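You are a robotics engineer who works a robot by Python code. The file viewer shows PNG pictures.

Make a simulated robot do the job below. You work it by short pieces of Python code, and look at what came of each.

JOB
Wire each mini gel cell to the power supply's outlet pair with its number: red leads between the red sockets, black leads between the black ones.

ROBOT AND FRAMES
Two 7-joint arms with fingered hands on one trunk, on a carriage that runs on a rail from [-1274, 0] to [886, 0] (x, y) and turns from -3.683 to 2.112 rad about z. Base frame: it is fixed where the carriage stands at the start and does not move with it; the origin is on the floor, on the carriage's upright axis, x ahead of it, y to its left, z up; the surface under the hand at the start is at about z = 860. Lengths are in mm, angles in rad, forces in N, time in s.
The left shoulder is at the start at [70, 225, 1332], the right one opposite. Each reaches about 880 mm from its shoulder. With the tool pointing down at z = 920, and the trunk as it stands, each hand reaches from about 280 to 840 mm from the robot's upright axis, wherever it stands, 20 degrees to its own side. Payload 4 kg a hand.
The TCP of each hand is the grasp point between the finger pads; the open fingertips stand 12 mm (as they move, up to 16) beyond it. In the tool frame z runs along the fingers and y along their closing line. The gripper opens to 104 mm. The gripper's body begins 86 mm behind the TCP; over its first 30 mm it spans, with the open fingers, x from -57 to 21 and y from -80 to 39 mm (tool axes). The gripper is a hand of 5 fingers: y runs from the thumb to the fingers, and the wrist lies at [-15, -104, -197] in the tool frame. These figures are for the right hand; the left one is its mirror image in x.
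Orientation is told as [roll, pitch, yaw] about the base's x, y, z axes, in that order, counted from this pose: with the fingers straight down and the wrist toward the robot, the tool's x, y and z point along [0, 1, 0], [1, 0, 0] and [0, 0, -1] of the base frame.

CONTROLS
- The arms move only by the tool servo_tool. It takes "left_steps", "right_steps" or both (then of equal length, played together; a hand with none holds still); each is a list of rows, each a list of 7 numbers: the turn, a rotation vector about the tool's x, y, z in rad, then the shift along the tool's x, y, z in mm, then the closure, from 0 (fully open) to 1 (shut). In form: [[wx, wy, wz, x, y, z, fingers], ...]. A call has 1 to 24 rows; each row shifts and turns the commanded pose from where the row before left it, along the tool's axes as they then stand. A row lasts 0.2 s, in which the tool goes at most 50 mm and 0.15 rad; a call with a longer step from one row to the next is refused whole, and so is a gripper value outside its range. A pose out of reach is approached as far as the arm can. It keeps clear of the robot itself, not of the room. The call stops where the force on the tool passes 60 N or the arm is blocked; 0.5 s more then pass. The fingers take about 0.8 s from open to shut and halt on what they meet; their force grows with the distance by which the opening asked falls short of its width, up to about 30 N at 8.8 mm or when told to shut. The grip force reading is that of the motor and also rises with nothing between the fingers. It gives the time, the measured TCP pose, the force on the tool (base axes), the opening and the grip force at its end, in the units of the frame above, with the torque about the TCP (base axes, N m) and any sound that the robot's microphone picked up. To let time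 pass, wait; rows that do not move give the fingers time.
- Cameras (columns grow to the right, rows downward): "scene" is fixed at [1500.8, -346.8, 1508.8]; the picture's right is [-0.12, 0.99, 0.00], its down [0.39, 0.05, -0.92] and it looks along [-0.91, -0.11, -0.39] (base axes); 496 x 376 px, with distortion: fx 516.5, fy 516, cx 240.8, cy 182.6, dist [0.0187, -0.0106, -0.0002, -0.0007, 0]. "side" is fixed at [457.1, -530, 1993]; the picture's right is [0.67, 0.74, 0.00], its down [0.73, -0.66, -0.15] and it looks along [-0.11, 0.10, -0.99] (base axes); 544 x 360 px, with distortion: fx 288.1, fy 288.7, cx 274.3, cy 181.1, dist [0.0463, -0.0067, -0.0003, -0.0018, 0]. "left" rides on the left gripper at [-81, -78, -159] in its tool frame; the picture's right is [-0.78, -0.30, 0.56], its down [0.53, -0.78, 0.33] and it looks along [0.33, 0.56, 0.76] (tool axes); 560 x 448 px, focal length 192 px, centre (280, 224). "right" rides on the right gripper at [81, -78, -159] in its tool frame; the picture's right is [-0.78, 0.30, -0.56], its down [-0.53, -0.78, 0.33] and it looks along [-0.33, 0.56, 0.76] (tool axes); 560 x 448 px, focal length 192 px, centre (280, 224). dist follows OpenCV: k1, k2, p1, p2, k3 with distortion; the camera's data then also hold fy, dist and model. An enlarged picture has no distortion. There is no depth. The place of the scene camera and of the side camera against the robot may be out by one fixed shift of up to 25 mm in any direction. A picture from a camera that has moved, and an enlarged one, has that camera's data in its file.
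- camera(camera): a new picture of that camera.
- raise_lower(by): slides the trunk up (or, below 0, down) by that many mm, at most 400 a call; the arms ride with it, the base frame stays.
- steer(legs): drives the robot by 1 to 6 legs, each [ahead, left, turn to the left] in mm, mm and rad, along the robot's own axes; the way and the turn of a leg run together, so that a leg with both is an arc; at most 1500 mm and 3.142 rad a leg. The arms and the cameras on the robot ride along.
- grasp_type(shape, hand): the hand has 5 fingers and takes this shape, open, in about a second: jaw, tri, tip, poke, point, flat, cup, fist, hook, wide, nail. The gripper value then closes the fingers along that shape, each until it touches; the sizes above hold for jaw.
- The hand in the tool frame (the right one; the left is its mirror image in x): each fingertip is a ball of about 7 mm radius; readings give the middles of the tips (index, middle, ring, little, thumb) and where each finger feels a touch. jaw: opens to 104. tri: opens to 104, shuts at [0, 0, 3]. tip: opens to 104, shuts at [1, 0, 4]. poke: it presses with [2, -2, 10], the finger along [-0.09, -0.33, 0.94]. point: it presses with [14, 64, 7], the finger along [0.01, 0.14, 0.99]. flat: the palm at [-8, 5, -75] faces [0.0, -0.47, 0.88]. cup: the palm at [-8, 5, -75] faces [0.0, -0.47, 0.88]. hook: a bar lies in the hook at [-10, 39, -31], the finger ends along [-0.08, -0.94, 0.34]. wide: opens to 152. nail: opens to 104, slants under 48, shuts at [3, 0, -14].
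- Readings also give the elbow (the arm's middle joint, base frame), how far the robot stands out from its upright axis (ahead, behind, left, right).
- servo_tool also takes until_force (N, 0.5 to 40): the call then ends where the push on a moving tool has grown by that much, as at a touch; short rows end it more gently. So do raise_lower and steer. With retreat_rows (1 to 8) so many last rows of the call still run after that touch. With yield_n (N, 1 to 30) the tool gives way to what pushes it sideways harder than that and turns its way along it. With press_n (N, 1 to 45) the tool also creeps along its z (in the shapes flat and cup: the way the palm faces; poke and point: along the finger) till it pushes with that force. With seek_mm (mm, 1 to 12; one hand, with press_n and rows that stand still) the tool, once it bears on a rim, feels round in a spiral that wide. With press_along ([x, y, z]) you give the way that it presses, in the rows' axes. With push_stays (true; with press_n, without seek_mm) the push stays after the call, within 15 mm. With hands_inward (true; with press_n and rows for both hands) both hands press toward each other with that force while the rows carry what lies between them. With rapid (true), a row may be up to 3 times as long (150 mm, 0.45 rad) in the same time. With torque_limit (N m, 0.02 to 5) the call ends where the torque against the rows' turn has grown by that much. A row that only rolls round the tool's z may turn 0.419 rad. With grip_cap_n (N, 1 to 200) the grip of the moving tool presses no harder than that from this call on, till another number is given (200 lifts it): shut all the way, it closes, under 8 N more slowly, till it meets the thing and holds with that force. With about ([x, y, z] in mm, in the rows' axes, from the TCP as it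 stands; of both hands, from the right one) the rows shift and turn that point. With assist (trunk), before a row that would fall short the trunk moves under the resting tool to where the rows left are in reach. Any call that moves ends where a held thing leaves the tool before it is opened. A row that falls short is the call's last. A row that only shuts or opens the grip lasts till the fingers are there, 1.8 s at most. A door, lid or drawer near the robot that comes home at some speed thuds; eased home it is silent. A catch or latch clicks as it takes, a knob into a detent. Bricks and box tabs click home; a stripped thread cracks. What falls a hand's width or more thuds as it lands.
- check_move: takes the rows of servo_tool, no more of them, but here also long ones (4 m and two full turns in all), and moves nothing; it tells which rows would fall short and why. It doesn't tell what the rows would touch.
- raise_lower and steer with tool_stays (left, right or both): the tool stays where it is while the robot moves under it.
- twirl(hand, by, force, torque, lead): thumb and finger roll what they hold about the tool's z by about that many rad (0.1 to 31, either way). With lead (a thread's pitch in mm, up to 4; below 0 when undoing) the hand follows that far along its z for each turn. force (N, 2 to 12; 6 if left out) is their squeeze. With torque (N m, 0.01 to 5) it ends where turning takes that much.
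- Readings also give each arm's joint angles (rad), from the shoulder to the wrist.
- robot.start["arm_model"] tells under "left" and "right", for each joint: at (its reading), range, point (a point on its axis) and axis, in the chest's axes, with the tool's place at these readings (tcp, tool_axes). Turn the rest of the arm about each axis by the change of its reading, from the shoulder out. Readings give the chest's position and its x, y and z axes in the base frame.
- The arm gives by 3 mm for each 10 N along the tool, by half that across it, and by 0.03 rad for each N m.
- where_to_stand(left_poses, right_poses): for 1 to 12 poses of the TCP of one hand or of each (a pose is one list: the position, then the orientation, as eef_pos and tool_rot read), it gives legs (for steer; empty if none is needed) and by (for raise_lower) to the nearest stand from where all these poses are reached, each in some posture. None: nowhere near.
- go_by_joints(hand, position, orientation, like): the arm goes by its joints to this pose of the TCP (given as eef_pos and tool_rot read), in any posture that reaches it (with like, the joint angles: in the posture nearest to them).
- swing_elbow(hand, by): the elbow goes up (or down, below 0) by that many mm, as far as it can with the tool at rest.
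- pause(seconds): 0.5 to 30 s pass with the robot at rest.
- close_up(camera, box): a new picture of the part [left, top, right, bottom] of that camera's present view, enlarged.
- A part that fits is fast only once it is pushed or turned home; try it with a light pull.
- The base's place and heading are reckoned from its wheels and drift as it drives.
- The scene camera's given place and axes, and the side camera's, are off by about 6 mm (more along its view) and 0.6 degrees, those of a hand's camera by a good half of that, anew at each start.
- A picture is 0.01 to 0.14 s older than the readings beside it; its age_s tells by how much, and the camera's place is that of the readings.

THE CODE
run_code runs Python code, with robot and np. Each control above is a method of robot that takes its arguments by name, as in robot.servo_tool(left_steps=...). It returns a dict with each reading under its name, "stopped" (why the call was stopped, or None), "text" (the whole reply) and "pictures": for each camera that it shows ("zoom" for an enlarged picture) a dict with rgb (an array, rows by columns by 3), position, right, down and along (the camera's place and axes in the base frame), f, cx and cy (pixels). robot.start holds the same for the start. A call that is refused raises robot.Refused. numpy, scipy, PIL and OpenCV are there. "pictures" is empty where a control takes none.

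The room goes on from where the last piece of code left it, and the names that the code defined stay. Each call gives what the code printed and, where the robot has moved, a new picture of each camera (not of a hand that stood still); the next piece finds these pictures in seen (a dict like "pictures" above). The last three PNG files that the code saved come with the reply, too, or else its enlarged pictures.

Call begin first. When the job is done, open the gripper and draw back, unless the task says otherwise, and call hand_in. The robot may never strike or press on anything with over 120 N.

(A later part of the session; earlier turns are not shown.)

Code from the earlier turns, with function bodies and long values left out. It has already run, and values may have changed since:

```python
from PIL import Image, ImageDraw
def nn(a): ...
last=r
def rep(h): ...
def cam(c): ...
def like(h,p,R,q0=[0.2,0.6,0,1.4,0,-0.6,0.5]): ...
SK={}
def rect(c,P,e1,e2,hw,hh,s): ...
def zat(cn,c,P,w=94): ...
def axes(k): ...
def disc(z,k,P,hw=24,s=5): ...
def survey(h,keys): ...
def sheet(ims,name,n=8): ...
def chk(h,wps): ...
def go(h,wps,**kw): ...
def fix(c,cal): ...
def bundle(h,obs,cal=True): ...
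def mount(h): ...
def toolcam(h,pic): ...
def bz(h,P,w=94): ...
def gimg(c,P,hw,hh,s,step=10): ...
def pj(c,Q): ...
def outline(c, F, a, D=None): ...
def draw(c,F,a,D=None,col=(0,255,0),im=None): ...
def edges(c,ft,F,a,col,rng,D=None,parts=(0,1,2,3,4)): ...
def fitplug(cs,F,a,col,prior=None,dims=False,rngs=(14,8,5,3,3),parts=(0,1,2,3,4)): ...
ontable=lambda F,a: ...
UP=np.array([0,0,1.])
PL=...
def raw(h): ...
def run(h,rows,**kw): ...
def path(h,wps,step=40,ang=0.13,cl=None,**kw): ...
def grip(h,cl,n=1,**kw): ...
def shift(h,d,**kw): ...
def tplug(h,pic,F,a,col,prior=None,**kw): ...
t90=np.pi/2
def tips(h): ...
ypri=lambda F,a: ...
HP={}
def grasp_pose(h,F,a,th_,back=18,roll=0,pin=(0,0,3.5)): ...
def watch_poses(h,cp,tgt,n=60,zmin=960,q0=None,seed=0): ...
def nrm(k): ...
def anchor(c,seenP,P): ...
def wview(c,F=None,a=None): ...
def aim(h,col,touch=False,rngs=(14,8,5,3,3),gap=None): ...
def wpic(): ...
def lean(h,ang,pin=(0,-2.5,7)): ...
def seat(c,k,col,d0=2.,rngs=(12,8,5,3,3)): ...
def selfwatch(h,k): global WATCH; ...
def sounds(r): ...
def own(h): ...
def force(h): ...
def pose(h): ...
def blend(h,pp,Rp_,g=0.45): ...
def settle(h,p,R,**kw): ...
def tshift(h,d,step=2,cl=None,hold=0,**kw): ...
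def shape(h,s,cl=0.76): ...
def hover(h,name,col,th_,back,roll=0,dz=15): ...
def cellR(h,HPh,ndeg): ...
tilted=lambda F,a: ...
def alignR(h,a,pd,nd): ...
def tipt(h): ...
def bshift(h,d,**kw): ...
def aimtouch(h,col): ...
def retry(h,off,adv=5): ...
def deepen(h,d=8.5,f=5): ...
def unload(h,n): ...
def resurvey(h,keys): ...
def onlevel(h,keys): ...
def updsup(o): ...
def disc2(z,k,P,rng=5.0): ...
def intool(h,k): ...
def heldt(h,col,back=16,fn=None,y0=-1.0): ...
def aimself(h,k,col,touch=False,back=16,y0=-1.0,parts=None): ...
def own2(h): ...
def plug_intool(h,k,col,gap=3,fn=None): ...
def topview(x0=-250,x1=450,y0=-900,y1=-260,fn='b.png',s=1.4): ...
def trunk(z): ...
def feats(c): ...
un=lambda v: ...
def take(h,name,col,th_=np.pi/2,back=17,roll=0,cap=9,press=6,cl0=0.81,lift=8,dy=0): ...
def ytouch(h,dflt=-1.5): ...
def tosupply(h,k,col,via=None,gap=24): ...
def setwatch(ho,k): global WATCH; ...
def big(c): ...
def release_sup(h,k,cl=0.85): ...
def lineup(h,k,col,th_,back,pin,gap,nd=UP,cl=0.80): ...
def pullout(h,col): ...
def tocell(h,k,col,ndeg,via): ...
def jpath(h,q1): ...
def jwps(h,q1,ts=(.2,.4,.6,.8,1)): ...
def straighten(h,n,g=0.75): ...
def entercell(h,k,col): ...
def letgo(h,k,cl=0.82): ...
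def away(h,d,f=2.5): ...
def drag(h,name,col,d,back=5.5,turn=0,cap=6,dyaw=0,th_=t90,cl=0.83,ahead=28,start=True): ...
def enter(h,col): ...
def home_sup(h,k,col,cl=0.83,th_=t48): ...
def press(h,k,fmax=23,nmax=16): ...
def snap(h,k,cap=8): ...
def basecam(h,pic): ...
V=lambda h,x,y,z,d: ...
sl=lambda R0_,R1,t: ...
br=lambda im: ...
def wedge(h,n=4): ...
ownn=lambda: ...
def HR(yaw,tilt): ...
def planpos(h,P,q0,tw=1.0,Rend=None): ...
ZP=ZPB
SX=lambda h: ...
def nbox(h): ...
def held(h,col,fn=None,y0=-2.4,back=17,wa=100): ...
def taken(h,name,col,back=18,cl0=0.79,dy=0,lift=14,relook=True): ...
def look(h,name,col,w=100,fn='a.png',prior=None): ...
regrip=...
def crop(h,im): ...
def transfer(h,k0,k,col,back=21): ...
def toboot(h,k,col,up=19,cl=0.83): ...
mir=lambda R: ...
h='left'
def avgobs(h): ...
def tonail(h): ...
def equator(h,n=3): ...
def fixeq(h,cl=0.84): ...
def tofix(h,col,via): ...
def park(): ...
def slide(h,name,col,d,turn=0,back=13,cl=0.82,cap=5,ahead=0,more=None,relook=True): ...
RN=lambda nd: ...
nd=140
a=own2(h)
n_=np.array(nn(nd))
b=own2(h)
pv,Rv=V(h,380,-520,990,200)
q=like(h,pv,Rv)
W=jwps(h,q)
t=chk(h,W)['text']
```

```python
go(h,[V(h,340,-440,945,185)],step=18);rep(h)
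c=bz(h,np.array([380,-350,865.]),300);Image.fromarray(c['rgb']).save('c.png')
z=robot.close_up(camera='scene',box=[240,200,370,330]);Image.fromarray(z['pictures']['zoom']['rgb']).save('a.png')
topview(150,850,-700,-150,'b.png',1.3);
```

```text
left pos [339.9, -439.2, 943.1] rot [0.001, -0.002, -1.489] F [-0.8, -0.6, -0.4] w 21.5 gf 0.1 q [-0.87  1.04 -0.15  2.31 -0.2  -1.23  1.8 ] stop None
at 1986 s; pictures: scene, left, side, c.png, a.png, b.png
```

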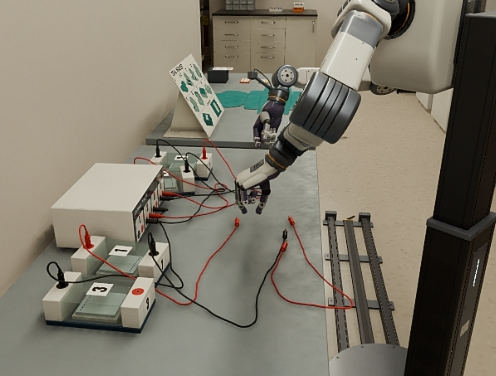

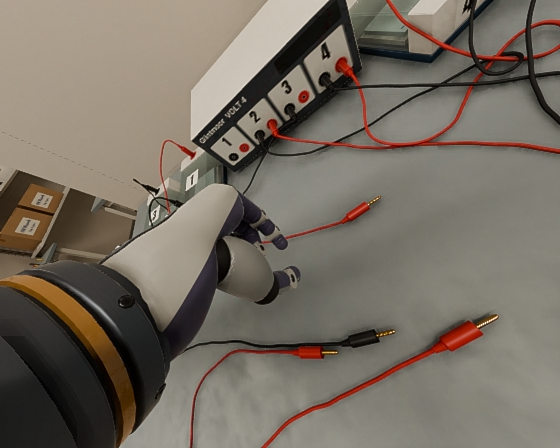

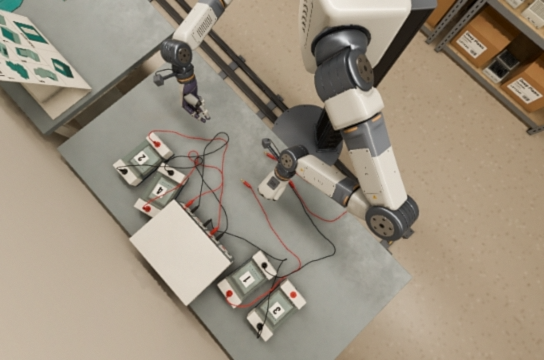

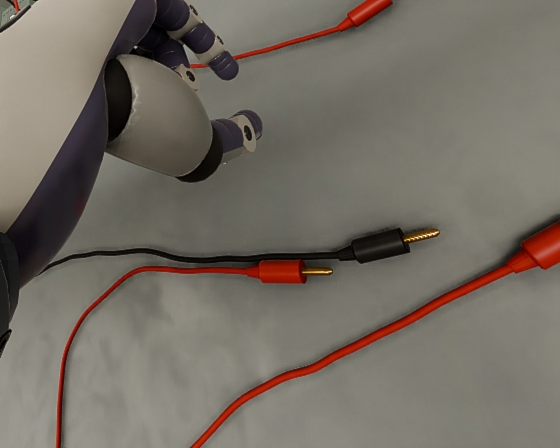

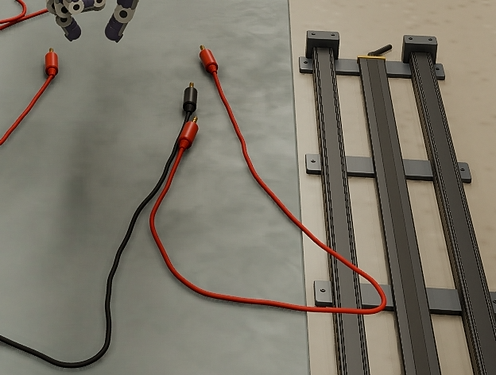

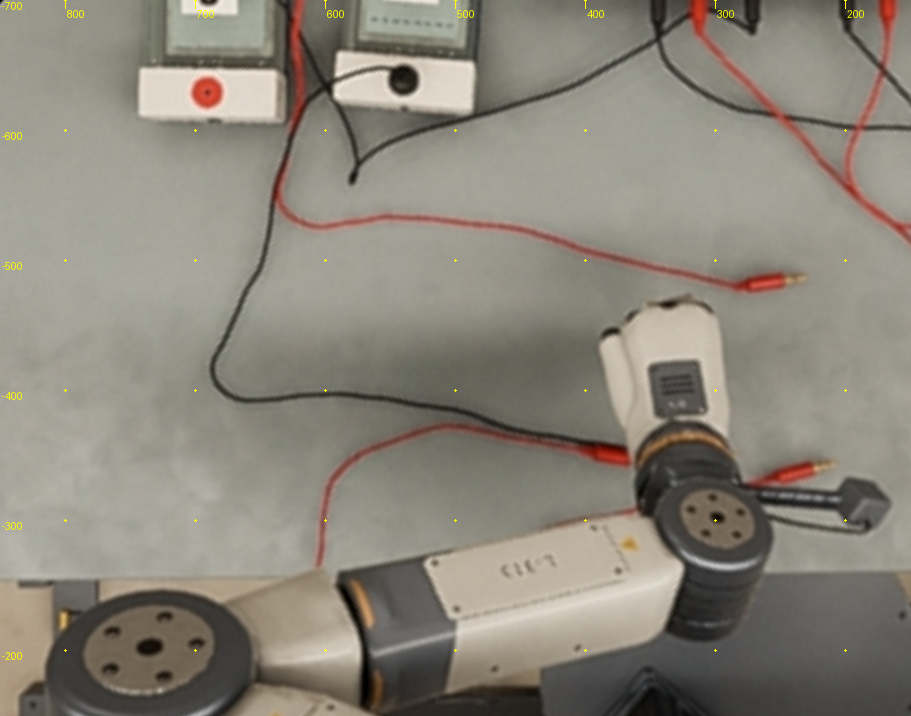

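```python
c=basecam(h,cam(h))
def onpl(c,u,v,z=ZP):
    d=c['along']+c['right']*(u-c['cx'])/c['f']+c['down']*(v-c['cy'])/c['f'];return c['position']+d*(z-c['position'][2])/d[2]
print(onpl(c,378,335),onpl(c,394,331),onpl(c,322,353),onpl(c,338,353),onpl(c,476,326),onpl(c,497,316))
F=onpl(c,378,335);PL['C2']=(F,un(onpl(c,394,331)-onpl(c,350,341)))
F=onpl(c,322,353);PL['D1']=(F,un(onpl(c,338,353)-onpl(c,298,352)))
look(h,'D1','r');look(h,'C2','k');
```

```text
[ 300.18 -353.64  865.5 ] [ 284.6  -353.67  865.5 ] [ 364.79 -349.93  865.5 ] [ 346.69 -346.68  865.5 ] [ 224.3 -343.6  865.5] [ 208.04 -346.95  865.5 ]
D1 [ 363.99 -350.38  865.5 ] [-98.45  17.56  -0.28] (82, 0.5404889668132522)
C2 [ 301.3  -353.47  865.49] [-100.     -0.46    0.13] (81, 0.9890391799736875)
at 1986 s; pictures: a.png
```

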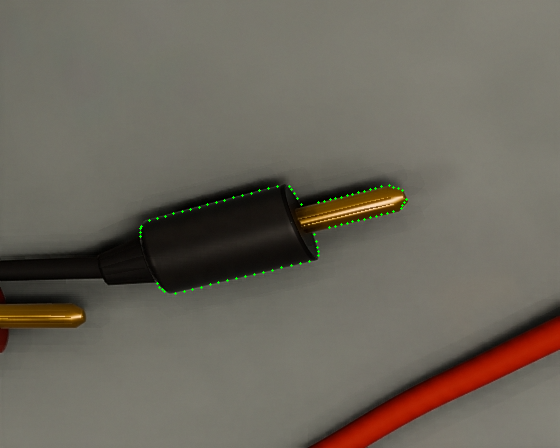

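```python
pg,Rg=grasp_pose(h,*PL['C2'],t90,back=13,pin=(0.5,-0.7,3.5))
print(chk(h,[(pg+[0,0,45],Rg),(pg,Rg)])['text'][:200])
slide(h,'C2','k',[5,-92,0],turn=8,back=13,cl=0.82,more=[([0,-30,0],3)])
```

```text
every row is in reach
left fingertips at the last pose, as now bent (base frame): [[315.0, -371.0, 866.0], [323.0, -349.0, 918.0], [340.0, -346.0, 926.0], [352.0, -345.0, 932.0], [315.0, -336.0, 867.0
C2 [ 300.96 -352.82  865.5 ] [-100.     -0.29   -0.  ] (71, 0.4128989471426279)
STOPPED stopped in row 10 (left hand): the force on the tool changed by as much as was asked; the commanded pose now lies on the row's line, as far along as the tool got
left pos [314.0, -353.7, 872.4] rot [0.0, 0.004, -1.57] F [0.6, 0.2, 0.2] w 18.8 gf 8.3 q [-0.77  0.78 -0.45  2.16 -0.53 -1.18  1.78] stop stopped in row 10 (left hand): the force on the tool changed by as much as was asked; the commanded pose now lies on the row's line, as far along as the tool got
  tips [-1.4, 11.5, 2.0] [7.5, -2.9, -51.5] [-1.6, -11.3, 0.9] touch [[-0.9, 5.7, 3.8], None, None, None, [-0.7, -5.6, 3.3]]
  tips [-1.9, 11.0, 1.5] [8.2, -2.3, -56.9] [0.0, -10.6, 1.1] touch [[-0.8, 5.5, 4.7], None, None, None, [-1.2, -5.1, 4.9]]
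left pos [319.2, -444.5, 873.1] rot [-0.002, -0.003, -1.43] F [0.0, -0.5, 0.0] w 14.0 gf 5.2 q [-0.63  0.83 -0.32  2.08 -0.27 -1.19  1.74] stop None
  tips [-1.2, 10.2, 3.6] [7.5, -2.1, -57.8] [-1.3, -9.5, 1.9] touch [[-1.5, 4.9, 5.1], None, None, None, [-1.0, -5.2, 4.4]]
C2 [ 307.43 -446.65  865.5 ] [-98.9  -14.81   0.  ] (71, 0.35696484596232)
at 2000 s; pictures: scene, left, side, b.png, a.png
```

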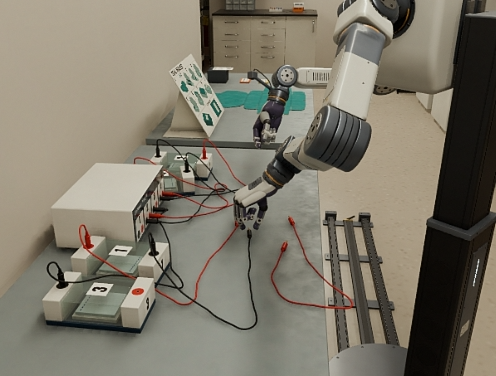

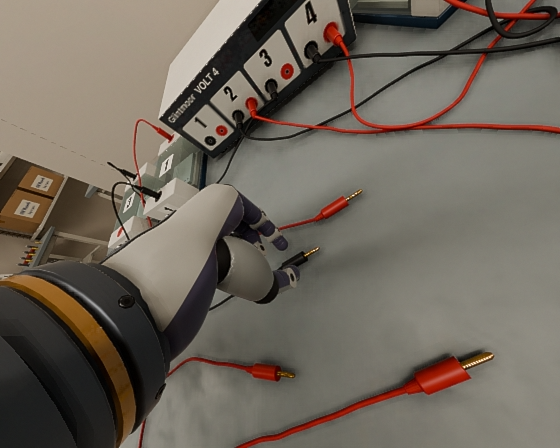

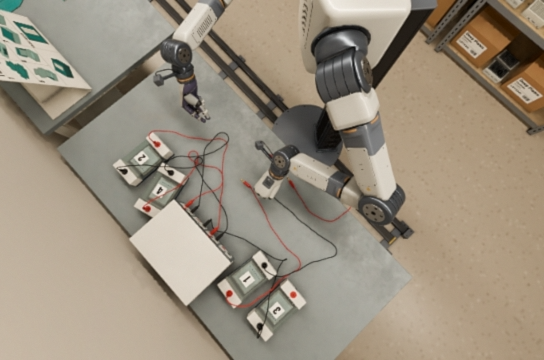

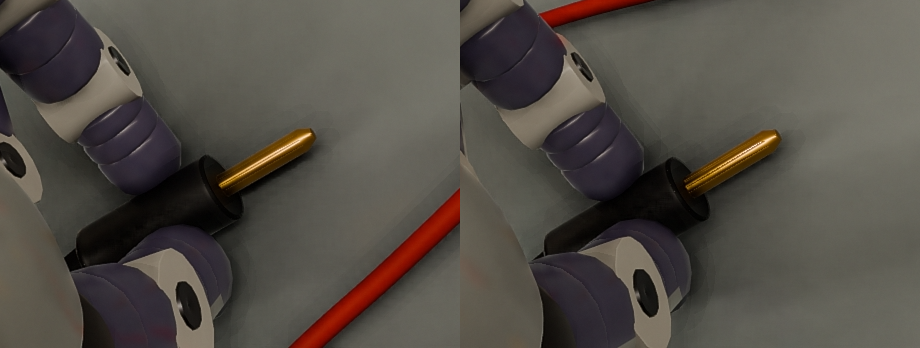

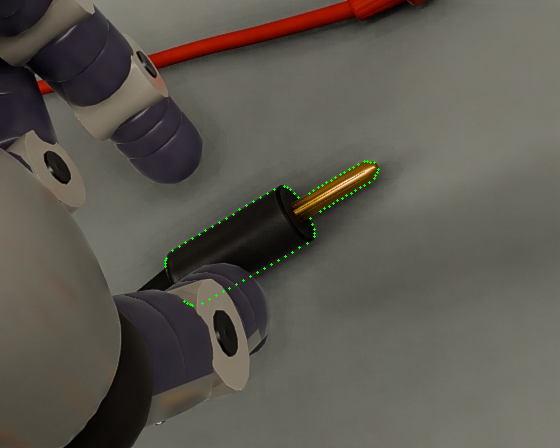

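```python
bshift(h,[0,0,25],step=8)
slide(h,'D1','r',[-15,-14,0],turn=14,back=13,cl=0.82)
tonail(h);taken(h,'D1','r')
topview(150,850,-700,-150,'a.png',1.3);
```

```text
D1 [ 364.45 -350.05  865.5 ] [-98.46  17.49   0.04] (70, 0.31705257624743716)
STOPPED stopped in row 9 (left hand): the force on the tool changed by as much as was asked; the commanded pose now lies on the row's line, as far along as the tool got
left pos [378.6, -353.7, 873.3] rot [-0.002, 0.002, -1.749] F [-0.5, 0.5, 0.3] w 18.7 gf 0.0 q [-0.9   1.1  -0.52  2.12 -0.66 -1.02  2.08] stop stopped in row 9 (left hand): the force on the tool changed by as much as was asked; the commanded pose now lies on the row's line, as far along as the tool got
  tips [-0.8, 16.1, 3.7] [9.3, -4.6, -46.9] [-0.2, -17.1, 3.8] touch [[-2.8, 18.1, 12.3], None, None, None, None]
  tips [-0.7, 9.2, 4.1] [8.4, -3.1, -57.1] [0.5, -11.5, 2.9] touch [[-0.6, 3.2, 4.5], None, None, None, [-0.8, -7.1, 4.1]]
left pos [363.6, -365.9, 873.1] rot [0.0, 0.004, -1.502] F [-1.0, 0.2, -0.7] w 6.2 gf 5.0 q [-0.83  0.98 -0.47  2.15 -0.5  -1.17  2.04] stop None
  tips [-0.7, 9.2, 4.1] [7.5, -2.4, -57.0] [0.5, -11.5, 2.9] touch [[-0.7, 4.4, 5.2], None, None, None, [0.1, -7.3, 5.5]]
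D1 [ 348.48 -370.46  865.5 ] [-99.91   4.35   0.09] (82, 0.42649022371930945)
D1 [ 347.2  -370.53  865.5 ] [-99.91   4.16   0.07] (76, 0.47419552756092864)
STOPPED stopped in row 12 (left hand): the force on the tool changed by as much as was asked; the commanded pose now lies on the row's line, as far along as the tool got
left pos [369.0, -371.9, 852.6] rot [-0.001, -0.003, -1.608] F [0.4, 0.1, 0.5] w 22.3 gf 0.1 q [-0.81  0.99 -0.5   2.06 -0.56 -1.05  2.03] stop stopped in row 12 (left hand): the force on the tool changed by as much as was asked; the commanded pose now lies on the row's line, as far along as the tool got
  tips [-1.3, 18.3, -13.6] [8.9, -4.6, -47.3] [-1.9, -19.1, -14.9] touch [[-6.0, 14.1, -7.0], None, None, None, None]
left pos [368.3, -371.2, 852.1] rot [0.0, -0.004, -1.61] F [-0.01, -0.17, 1.79] w 8.6 gf 5.0 q [-0.81  0.98 -0.5   2.06 -0.57 -1.05  2.03] stop None
  tips [-4.3, 10.4, -15.0] [9.3, -3.6, -56.1] [-3.2, -13.2, -15.7] touch [[-4.5, 8.4, -11.9], None, None, None, [-2.5, -6.8, -15.5]]
left pos [368.4, -370.7, 864.6] rot [0.0, -0.006, -1.607] F [-0.5, -0.1, -0.5] w 8.1 gf 5.2 q [-0.84  1.01 -0.48  2.1  -0.55 -1.08  2.03] stop None
  tips [-3.9, 10.3, -13.6] [8.3, -3.7, -56.7] [-2.4, -13.3, -14.1] touch [[-3.2, 5.1, -14.0], None, None, None, [-2.2, -6.3, -14.5]]
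held F [-19.16  -1.16 -10.94] a [-99.9   -3.3    2.86] tip [-37.14  -1.76 -10.42] (73, 0.2529911487244278)
at 2028 s; pictures: scene, left, side, b.png, a.png
```

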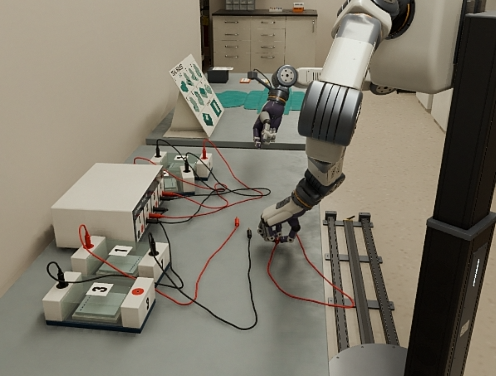

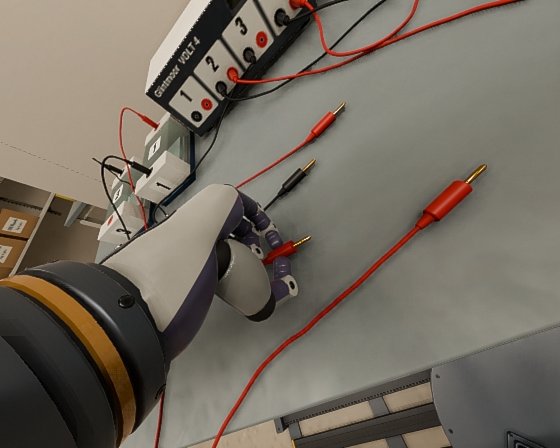

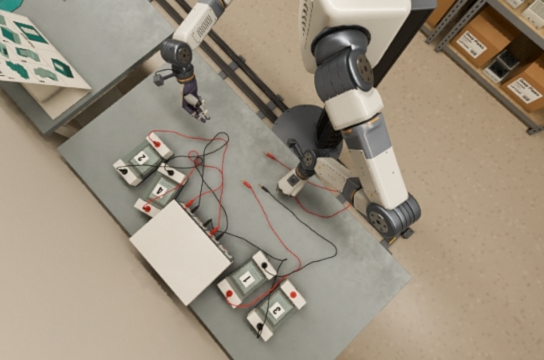

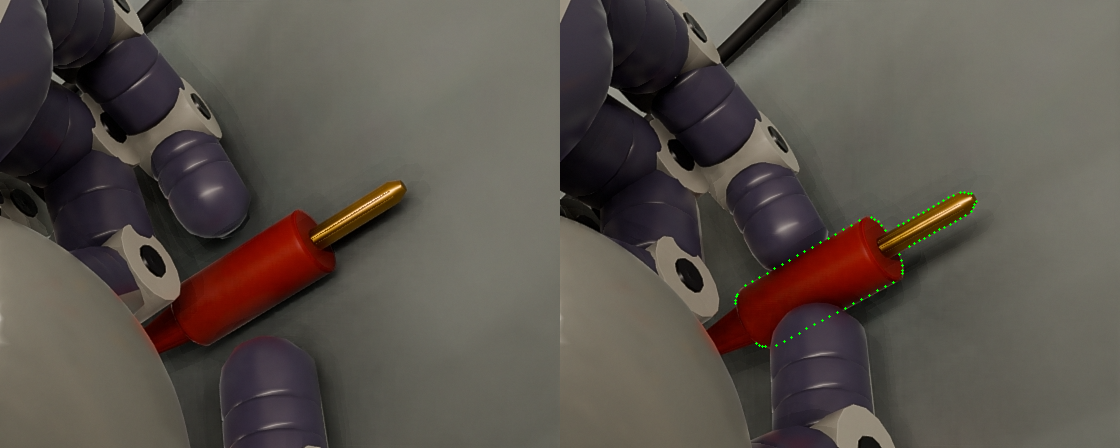

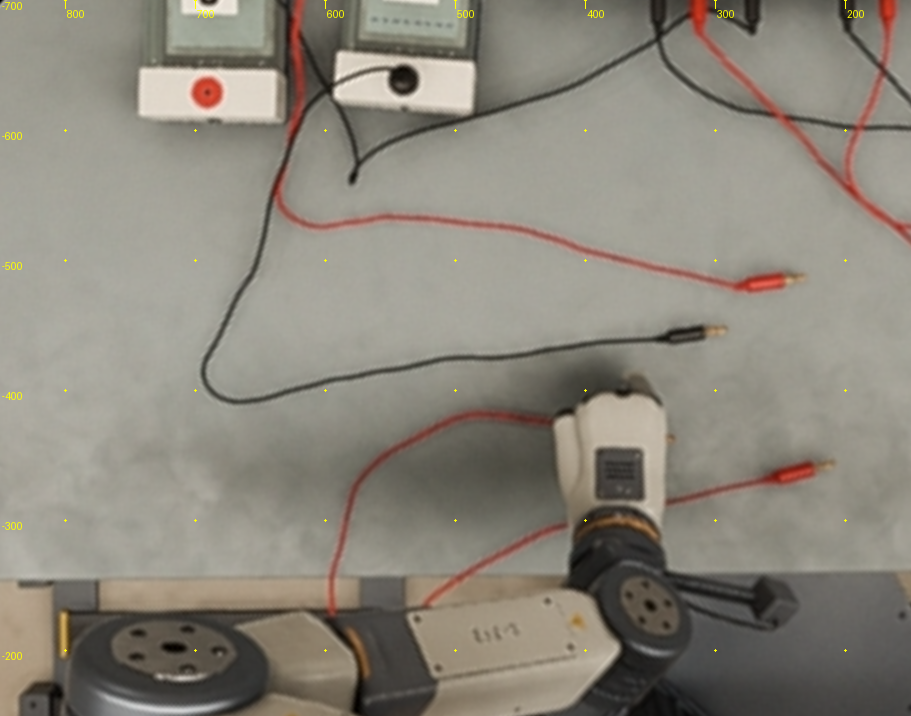

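```python
r=go(h,[V(h,368,-385,925,182),V(h,362,-450,950,198),V(h,360,-520,940,218)],step=10,ang=0.06);rep(h);tips(h)
im=held(h,'r',y0=ytouch(h),back=18);Image.fromarray(im).save('b.png')
topview(150,850,-700,-150,'a.png',1.3);
```

```text
left pos [360.7, -521.1, 938.0] rot [0.001, 0.009, -0.907] F [0.2, -0.6, 0.5] w 8.1 gf 5.1 q [-0.47  1.04 -0.23  2.1   0.16 -1.54  2.06] stop None
  tips [-3.9, 10.3, -13.6] [8.3, -3.7, -56.7] [-2.4, -13.3, -14.1] touch [[-2.9, 4.9, -14.3], None, None, None, [-3.2, -7.1, -14.8]]
held F [-19.35  -1.43 -11.83] a [-99.94  -3.07  -1.53] tip [-37.34  -1.98 -12.1 ] (74, 0.3616645457604517)
at 2035 s; pictures: scene, left, side, b.png, a.png
```

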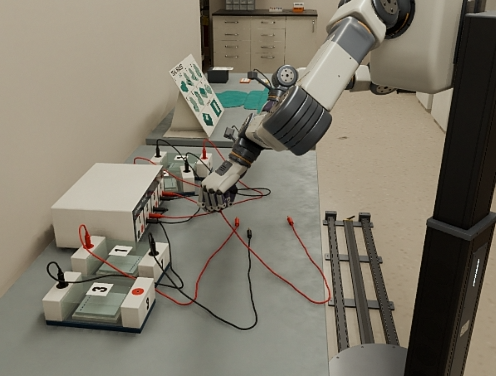

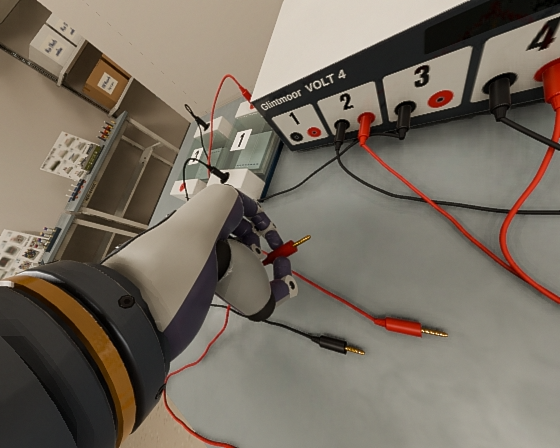

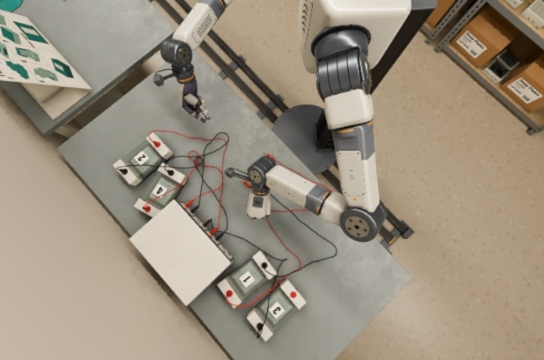

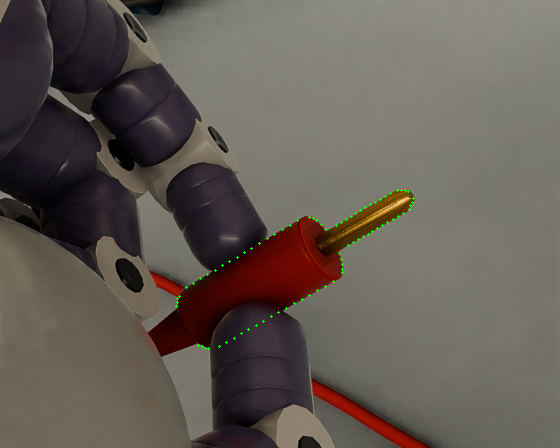

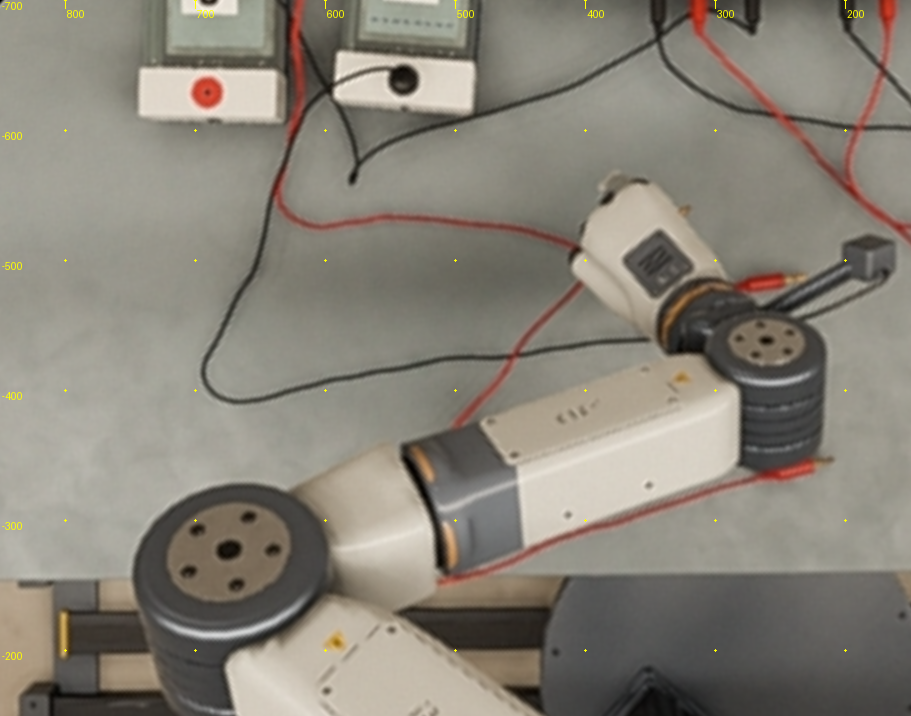

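```python
dep,off=tofix(h,'r',[V(h,368,-570,915,240),V(h,398,-595,905,260)]);print(dep,off)
```

```text
left pos [414.1, -642.1, 887.9] rot [0.008, -0.007, 0.013] F [0.3, -0.7, -0.3] w 6.6 gf 5.4 q [ 0.07  0.74 -0.14  1.33  0.25 -1.77  2.21] stop None
  tips [-3.8, 8.9, -14.0] [8.3, -3.7, -56.7] [-2.4, -13.3, -14.1] touch [[-4.7, 3.5, -14.0], None, None, None, [-2.9, -6.9, -13.9]]
held F [-19.4   -2.45 -11.85] a [-99.72  -6.7   -3.21] tip [-37.35  -3.66 -12.43] (74, 0.6021881644116664)
disc off [-0.    0.    1.23] 10.2 90
tip-socket [-4.   26.29  3.5 ] kin [-2.67 26.42  0.42] a [ -4.9  -99.83   3.22] (25, 0.4044967229256271)
tip-socket [-0.32  4.28 -0.42] kin [ 0.03  4.8  -1.52] a [ -5.01 -99.82   3.36] (21, 0.21917174102550166)
left pos [418.7, -674.2, 886.3] rot [0.006, -0.007, 0.012] F [-0.2, 1.6, -0.7] w 5.8 gf 5.3 q [ 0.17  0.73 -0.17  1.18  0.23 -1.71  2.15] stop stopped in row 12 (left hand): the force on the tool changed by as much as was asked; the commanded pose now lies on the row's line, as far along as the tool got
tip depth by reading 5.1
5.094399840798815 [-0.32  4.28 -0.42]
at 2051 s; pictures: scene, right, left, side, w.png, a.png
```

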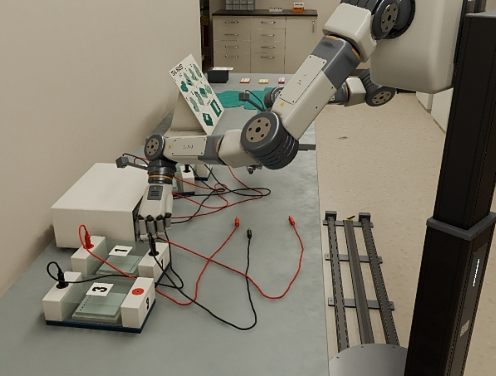

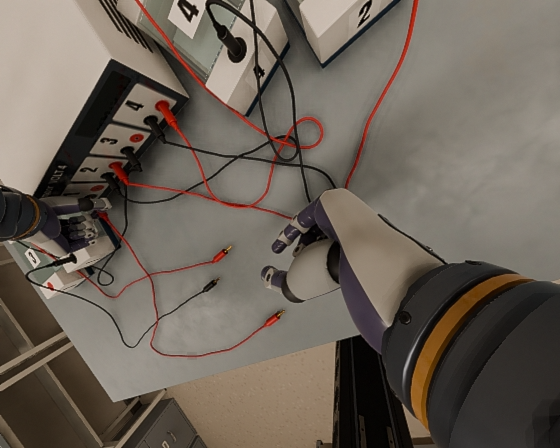

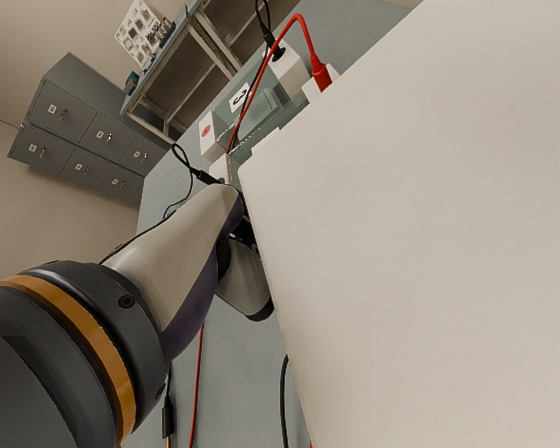

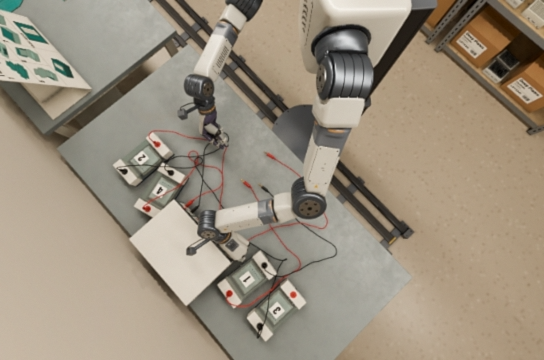

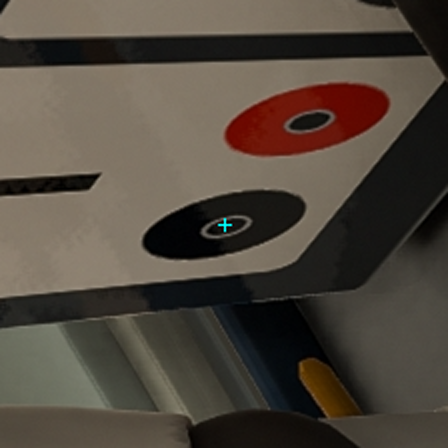

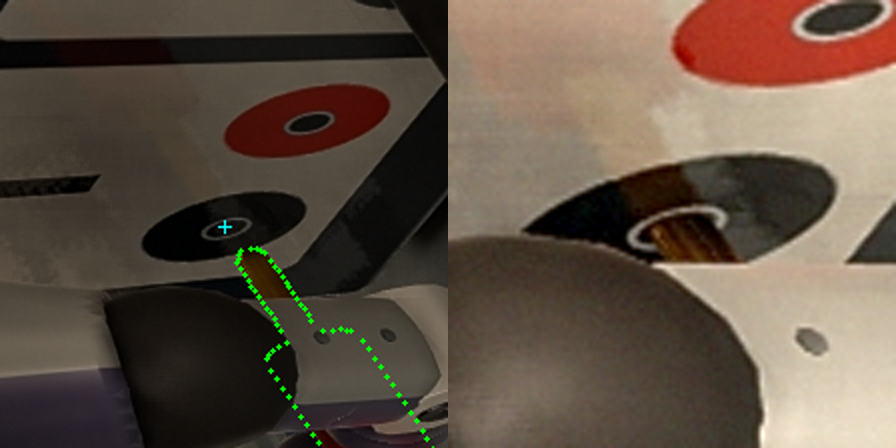

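```python
deepen(h,4,3.5);release_sup(h,'s1k',cl=0.83);park()
regrip(h,'s1k','r',cl=0.82);print(fixeq(h))
```

```text
left pos [417.9, -674.6, 884.7] rot [0.007, -0.009, 0.014] F [-0.59, 3.96, 0.24] w 5.8 gf 5.6 q [ 0.18  0.73 -0.17  1.17  0.22 -1.71  2.14] stop None
  tips [-4.8, 9.1, -13.4] [8.3, -3.7, -56.7] [-3.1, -12.9, -15.2] touch [[-2.3, 4.3, -12.0], None, None, None, [-4.0, -8.0, -12.9]]
left pos [417.9, -674.7, 884.8] rot [0.007, -0.006, 0.013] F [-0.21, 0.47, 0.06] w 19.3 gf 0.0 q [ 0.18  0.73 -0.17  1.17  0.22 -1.71  2.14] stop None
socket in tool [-11.9   -1.37  33.32] kin [-11.86  -0.99  32.82] r 10.06 84
plug in tool F [-0.86 -1.75 24.13] a(base) [  2.06 -99.98   0.35] (31, 0.23771170892877158) gap 14.4
socket in tool [-23.75   0.33  23.41] kin [-23.36   0.49  22.69] r 10.12 84
plug in tool F [-12.61   0.26  14.76] a(base) [ -0.07 -99.94   3.33] (50, 0.833357291534681) gap 14.1
rest [0.54 1.2  1.54]
socket in tool [-24.92  -0.83  21.62] kin [-23.79  -0.99  21.34] r 10.1 84
plug in tool F [-13.8   -0.89  13.03] a(base) [ -0.13 -99.94   3.46] (50, 1.0443071327484337) gap 14.0
rest [-0.63  0.07 -0.16]
left pos [416.2, -674.6, 900.7] rot [-0.701, 0.005, -0.004] F [0.3, 0.2, 0.1] w 20.3 gf 0.1 q [-0.2   0.6  -0.02  1.54 -0.33 -1.4   2.7 ] stop None
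left pos [416.4, -674.6, 900.6] rot [-0.701, 0.003, -0.005] F [0.0, -0.01, -0.03] w 10.2 gf 7.2 q [-0.2   0.6  -0.02  1.54 -0.33 -1.4   2.7 ] stop None
  tips [-1.2, 11.0, 3.7] [9.0, -3.5, -57.0] [-0.5, -10.9, 3.0] touch [[-1.6, 5.9, 3.4], None, None, None, [0.6, -6.2, 3.3]]
plug above tips by -0.3 touch level -2.3
  tips [-1.2, 11.0, 3.7] [9.6, -2.0, -59.5] [-0.5, -10.9, 3.0] touch [[-0.4, 6.4, 3.8], None, None, None, [0.0, -5.8, 2.4]]
-0.3281166666666664
at 2076 s; pictures: scene, right, left, side, b.png, c.png
```

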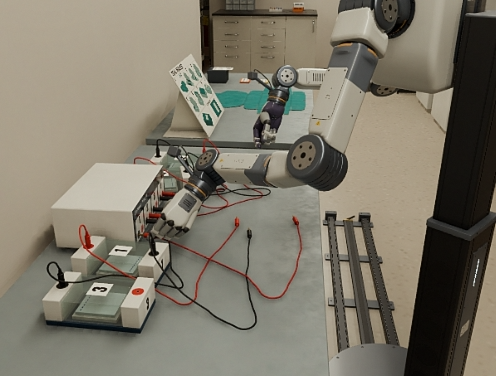

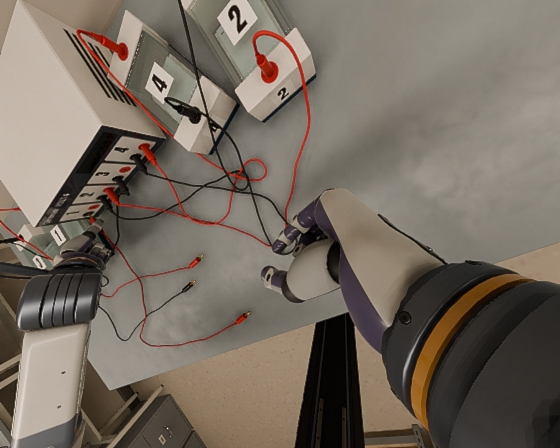

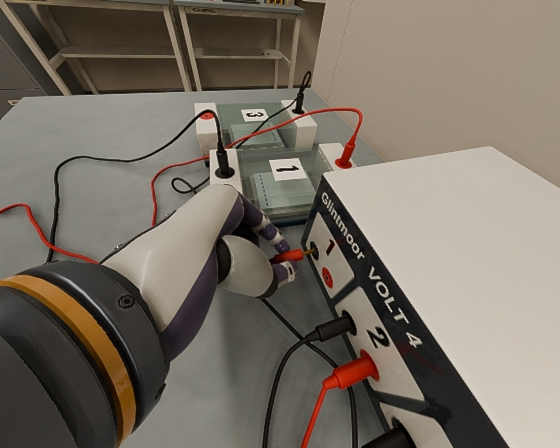

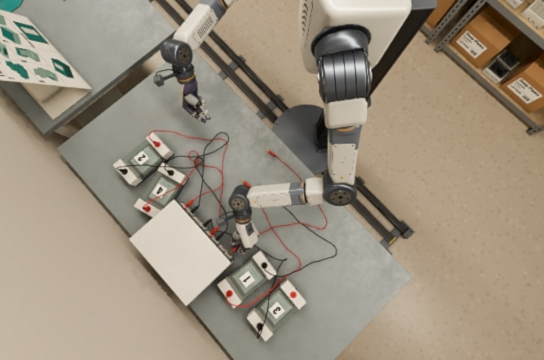

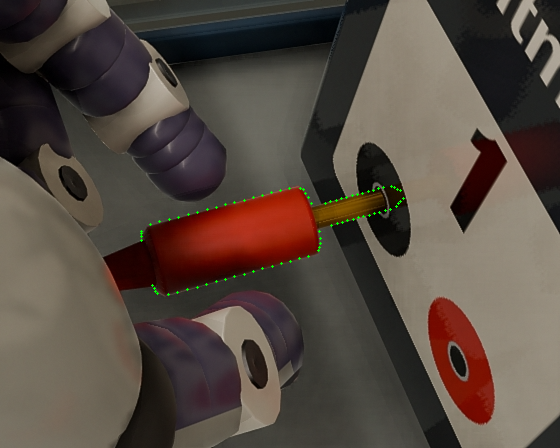

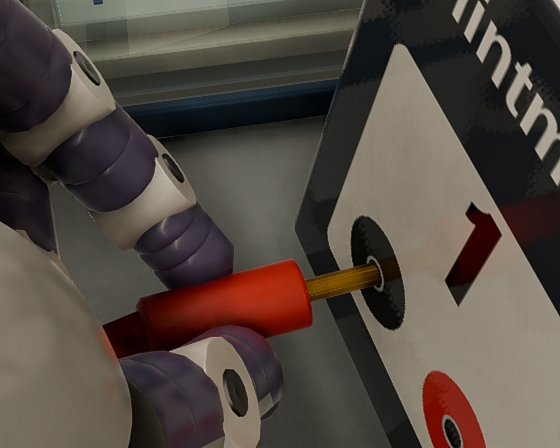

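```python
im=pullout(h,'r')
p,R=raw(h);go(h,[(p+[-8,20,36],R)],step=8)
aE=HP[h][1];print(aE)
q=like(h,[500,-545,1020],alignR(h,aE,-UP,nn(165)));W=jwps(h,q)
W2=[(p_+[0,0,20*(i<3)+10*(i==3)],R_) for i,(p_,R_) in enumerate(W)]
for p_,R_ in W2: print(p_.round(0),(R_@aE).round(2))
t=chk(h,W2)['text'];print(t[:200])
if t.startswith('every'):
    go(h,W2,step=12,ang=0.07);rep(h);tips(h)
    trunk(1360);rep(h)
    RN=lambda nd:alignR(h,aE,-UP,nn(nd))
    for nd in (90,105,120,135):
        Rk=RN(nd);pc=SK['c3r']+[0,0,25]-Rk@tipt(h)
        t=chk(h,[(np.array([600,-545,1015.]),RN((nd+165)/2)),(np.array([660,-580,1010.]),Rk),(pc,Rk),(pc-[0,0,48],Rk)])['text'];print(nd,t.split('\n')[0][:200]);like(h,pc-[0,0,40],Rk)
```

```text
tips [-2.1, 9.8, 2.8] [9.6, -2.0, -59.5] [-0.7, -12.1, 1.7] touch [[-0.8, 5.9, 4.2], None, None, None, [0.0, -4.8, 3.8]]
left pos [416.1, -665.2, 898.3] rot [-0.701, 0.003, -0.005] F [0.1, 0.3, -0.8] w 9.7 gf 11.6 q [-0.23  0.59 -0.02  1.56 -0.34 -1.41  2.71] stop None
left pos [416.6, -647.2, 899.9] rot [-0.701, 0.005, -0.005] F [0.4, -0.1, 0.1] w 9.7 gf 12.0 q [-0.27  0.53  0.04  1.62 -0.39 -1.41  2.67] stop None
  tips [-1.0, 9.5, 4.0] [9.6, -2.0, -59.5] [-0.7, -12.1, 1.7] touch [[-1.1, 5.9, 3.8], None, None, None, [0.3, -5.2, 3.8]]
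held F [-13.25  -0.26  14.56] a [-83.3   -3.89  55.2 ] mid [0.08 0.36 5.73] tip [-28.24  -0.96  24.49] (67, 0.28007410054901877)
[-0.81 -0.02  0.59]
ik [-0.59  0.13  0.54  2.18 -0.53 -1.05 -0.05] 0.0 0.33 elbow [ 480.  -98. 1125.]
[ 398. -611.  955.] [-0.34 -0.92 -0.18]
[ 404. -592.  962.] [-0.54 -0.71 -0.45]
[ 426. -575.  978.] [-0.55 -0.45 -0.71]
[ 460. -559.  993.] [-0.36 -0.19 -0.91]
[ 500. -545. 1020.] [ 0.  0. -1.]
every row is in reach
left fingertips at the last pose, as now bent (base frame): [[500.0, -555.0, 1018.0], [459.0, -532.0, 1063.0], [464.0, -531.0, 1079.0], [467.0, -529.0, 1092.0], [504.0, -535.0, 1
left pos [499.2, -544.9, 1021.3] rot [0.949, -0.013, -1.83] F [-0.2, 0.4, -0.1] w 7.9 gf 5.9 q [-0.86  1.54 -0.25  2.18 -0.07 -1.62  1.42] stop None
  tips [-0.9, 10.4, 4.0] [8.1, -1.1, -57.5] [-0.1, -12.6, 2.9] touch [[-0.2, 4.8, 4.7], None, None, None, [0.3, -5.9, 4.1]]
trunk [197.3, 0.8, 1360.9] None
left pos [499.5, -544.6, 1021.5] rot [0.949, -0.013, -1.829] F [0.0, -0.2, -0.8] w 7.9 gf 5.3 q [-0.73  1.91 -0.5   2.32  0.13 -1.6   1.71] stop None
90 every row is in reach
ik [-0.43  0.61  1.36  0.93  1.65 -1.46 -2.78] 0.001 0.23 elbow [ 558. -247. 1117.]
105 every row is in reach
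ik [-0.4   0.44  1.4   1.21  1.53 -1.24 -2.54] 0.0 0.47 elbow [ 523. -212. 1083.]
120 every row is in reach
ik [-0.38  0.31  1.36  1.42  1.37 -1.   -2.28] 0.0 0.71 elbow [ 493. -186. 1064.]
135 every row is in reach
ik [-0.39  0.23  1.26  1.57  1.11 -0.73 -1.9 ] 0.0 0.64 elbow [ 477. -166. 1057.]
at 2094 s; pictures: scene, left, side, 2787_zoom.png
```

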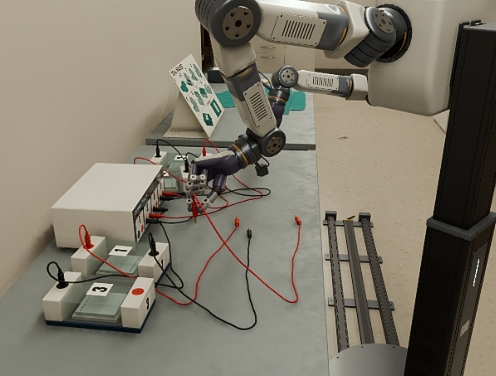

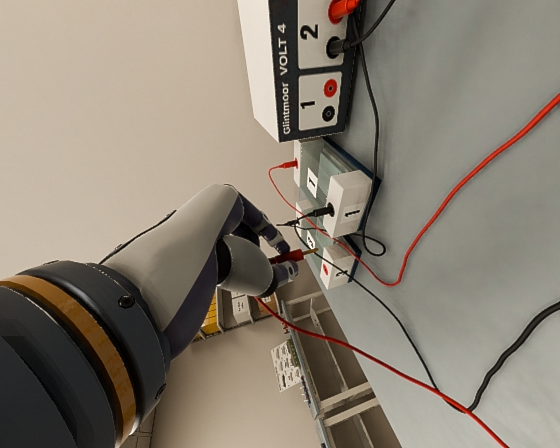

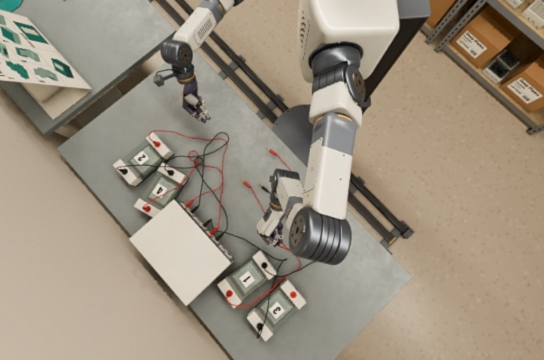

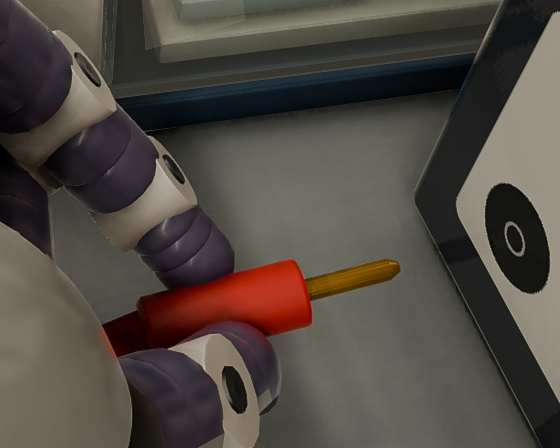

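```python
tips(h);im=heldt(h,'r',y0=ytouch(h,-1));Image.fromarray(im).save('b.png')
aE=HP[h][1];RN=lambda nd:alignR(h,aE,-UP,nn(nd));nd=108
if abs(HP[h][0][2]-14.5)<2.5:
    im=tocell(h,'c3r','r',nd,[(np.array([590,-540,1015.]),RN(135)),(np.array([660,-575,1010.]),RN(nd))])
```

```text
tips [-0.9, 10.4, 4.0] [8.1, -1.1, -57.5] [-0.1, -12.6, 2.9] touch [[0.3, 5.1, 4.5], None, None, None, [0.6, -6.2, 5.5]]
held F [-12.92   0.23  16.68] a [-87.08  -2.09  49.12] mid [1.01 0.57 8.82] tip [-28.59  -0.14  25.53] (67, 0.2936946377663684)
every row is in reach
left pos [672.7, -618.3, 980.5] rot [1.059, -0.017, -2.826] F [-0.4, -0.1, 0.1] w 9.3 gf 5.4 q [-0.77  1.71 -1.15  1.4  -1.28 -1.43  2.3 ] stop None
  tips [-0.9, 10.4, 4.0] [8.1, -1.1, -57.5] [-0.8, -11.5, 2.7] touch [[-0.3, 5.7, 4.0], None, None, None, [1.3, -5.9, 4.0]]
held F [-13.33  -0.51  14.88] a [-85.95  -2.76  51.04] mid [ 0.42 -0.07  6.72] tip [-28.81  -1.01  24.07] (66, 0.34291010095820207)
at 2099 s; pictures: scene, left, side, b.png
```

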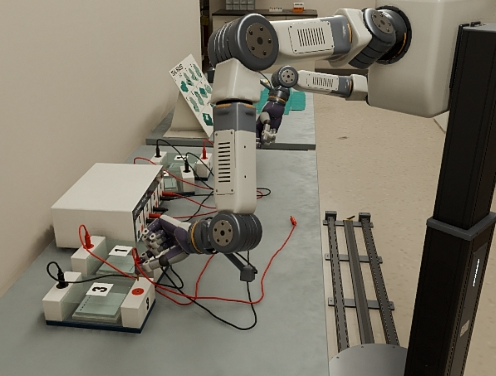

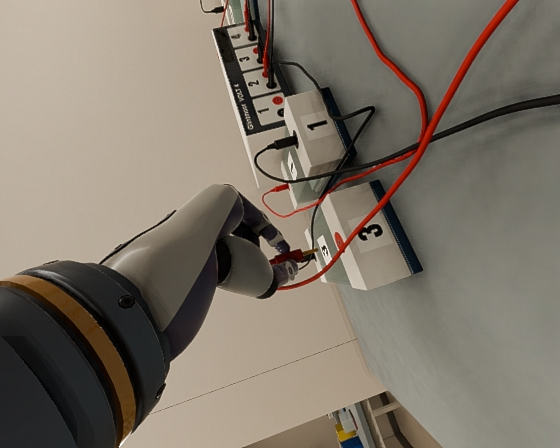

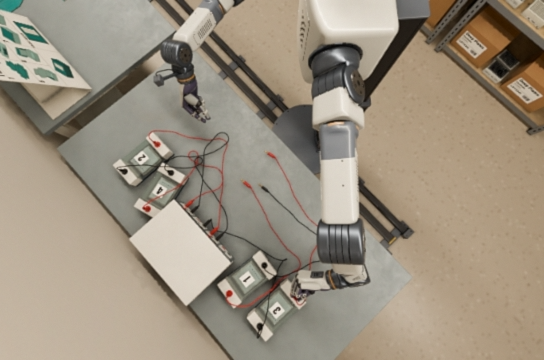

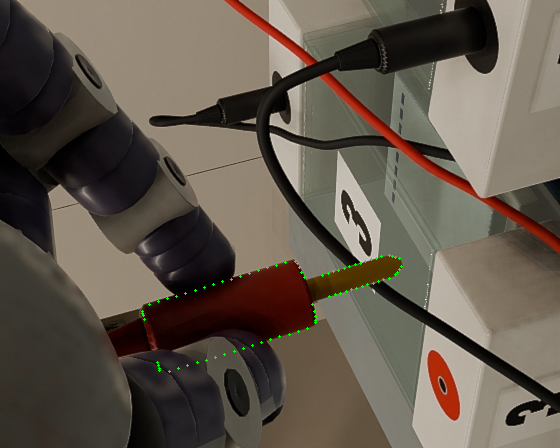

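```python
straighten(h,UP);y0=ytouch(h,-1)
off,im=aimself(h,'c3r','r',y0=y0);sheet([im,own2(h)[130:400,120:520]],'a.png',2)
```

```text
tip-socket [-0.61  1.08 23.95] kin [-0.4   1.3  24.73] a [ -1.89  -1.73 -99.97] (66, 0.3105237320606752) disc 11.97 72
at 2100 s; pictures: a.png
```

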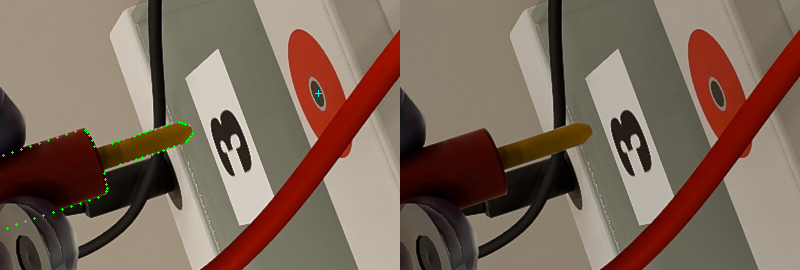

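```python
r,off=entercell(h,'c3r','r');print(off)
```

```text
tip-socket [-0.61  1.06 23.95] kin [-0.4   1.28 24.73] a [ -1.89  -1.82 -99.97] (66, 0.33044442974403476) disc 11.97 72
tip-socket [0.1  0.16 5.96] kin [-0.02  0.43  7.19] a [ -1.84  -1.91 -99.96] (66, 0.3783598970334956) disc 12.0 90
left pos [672.1, -619.8, 951.2] rot [1.059, -0.017, -2.825] F [0.2, -0.1, 1.8] w 7.2 gf 7.6 q [-0.73  1.61 -1.1   1.31 -1.34 -1.35  2.28] stop stopped in row 15 (left hand): the force on the tool changed by as much as was asked; the commanded pose now lies on the row's line, as far along as the tool got
tip depth by reading 5.0
tip-socket [ 2.35 28.37  0.2 ] kin [-0.05  0.46 -3.89] a [  1.12  -2.24 -99.97] (50, 0.41117014798562956) disc 12.25 85
[ 2.35 28.37  0.  ]
at 2105 s; pictures: scene, left, side, a.png
```

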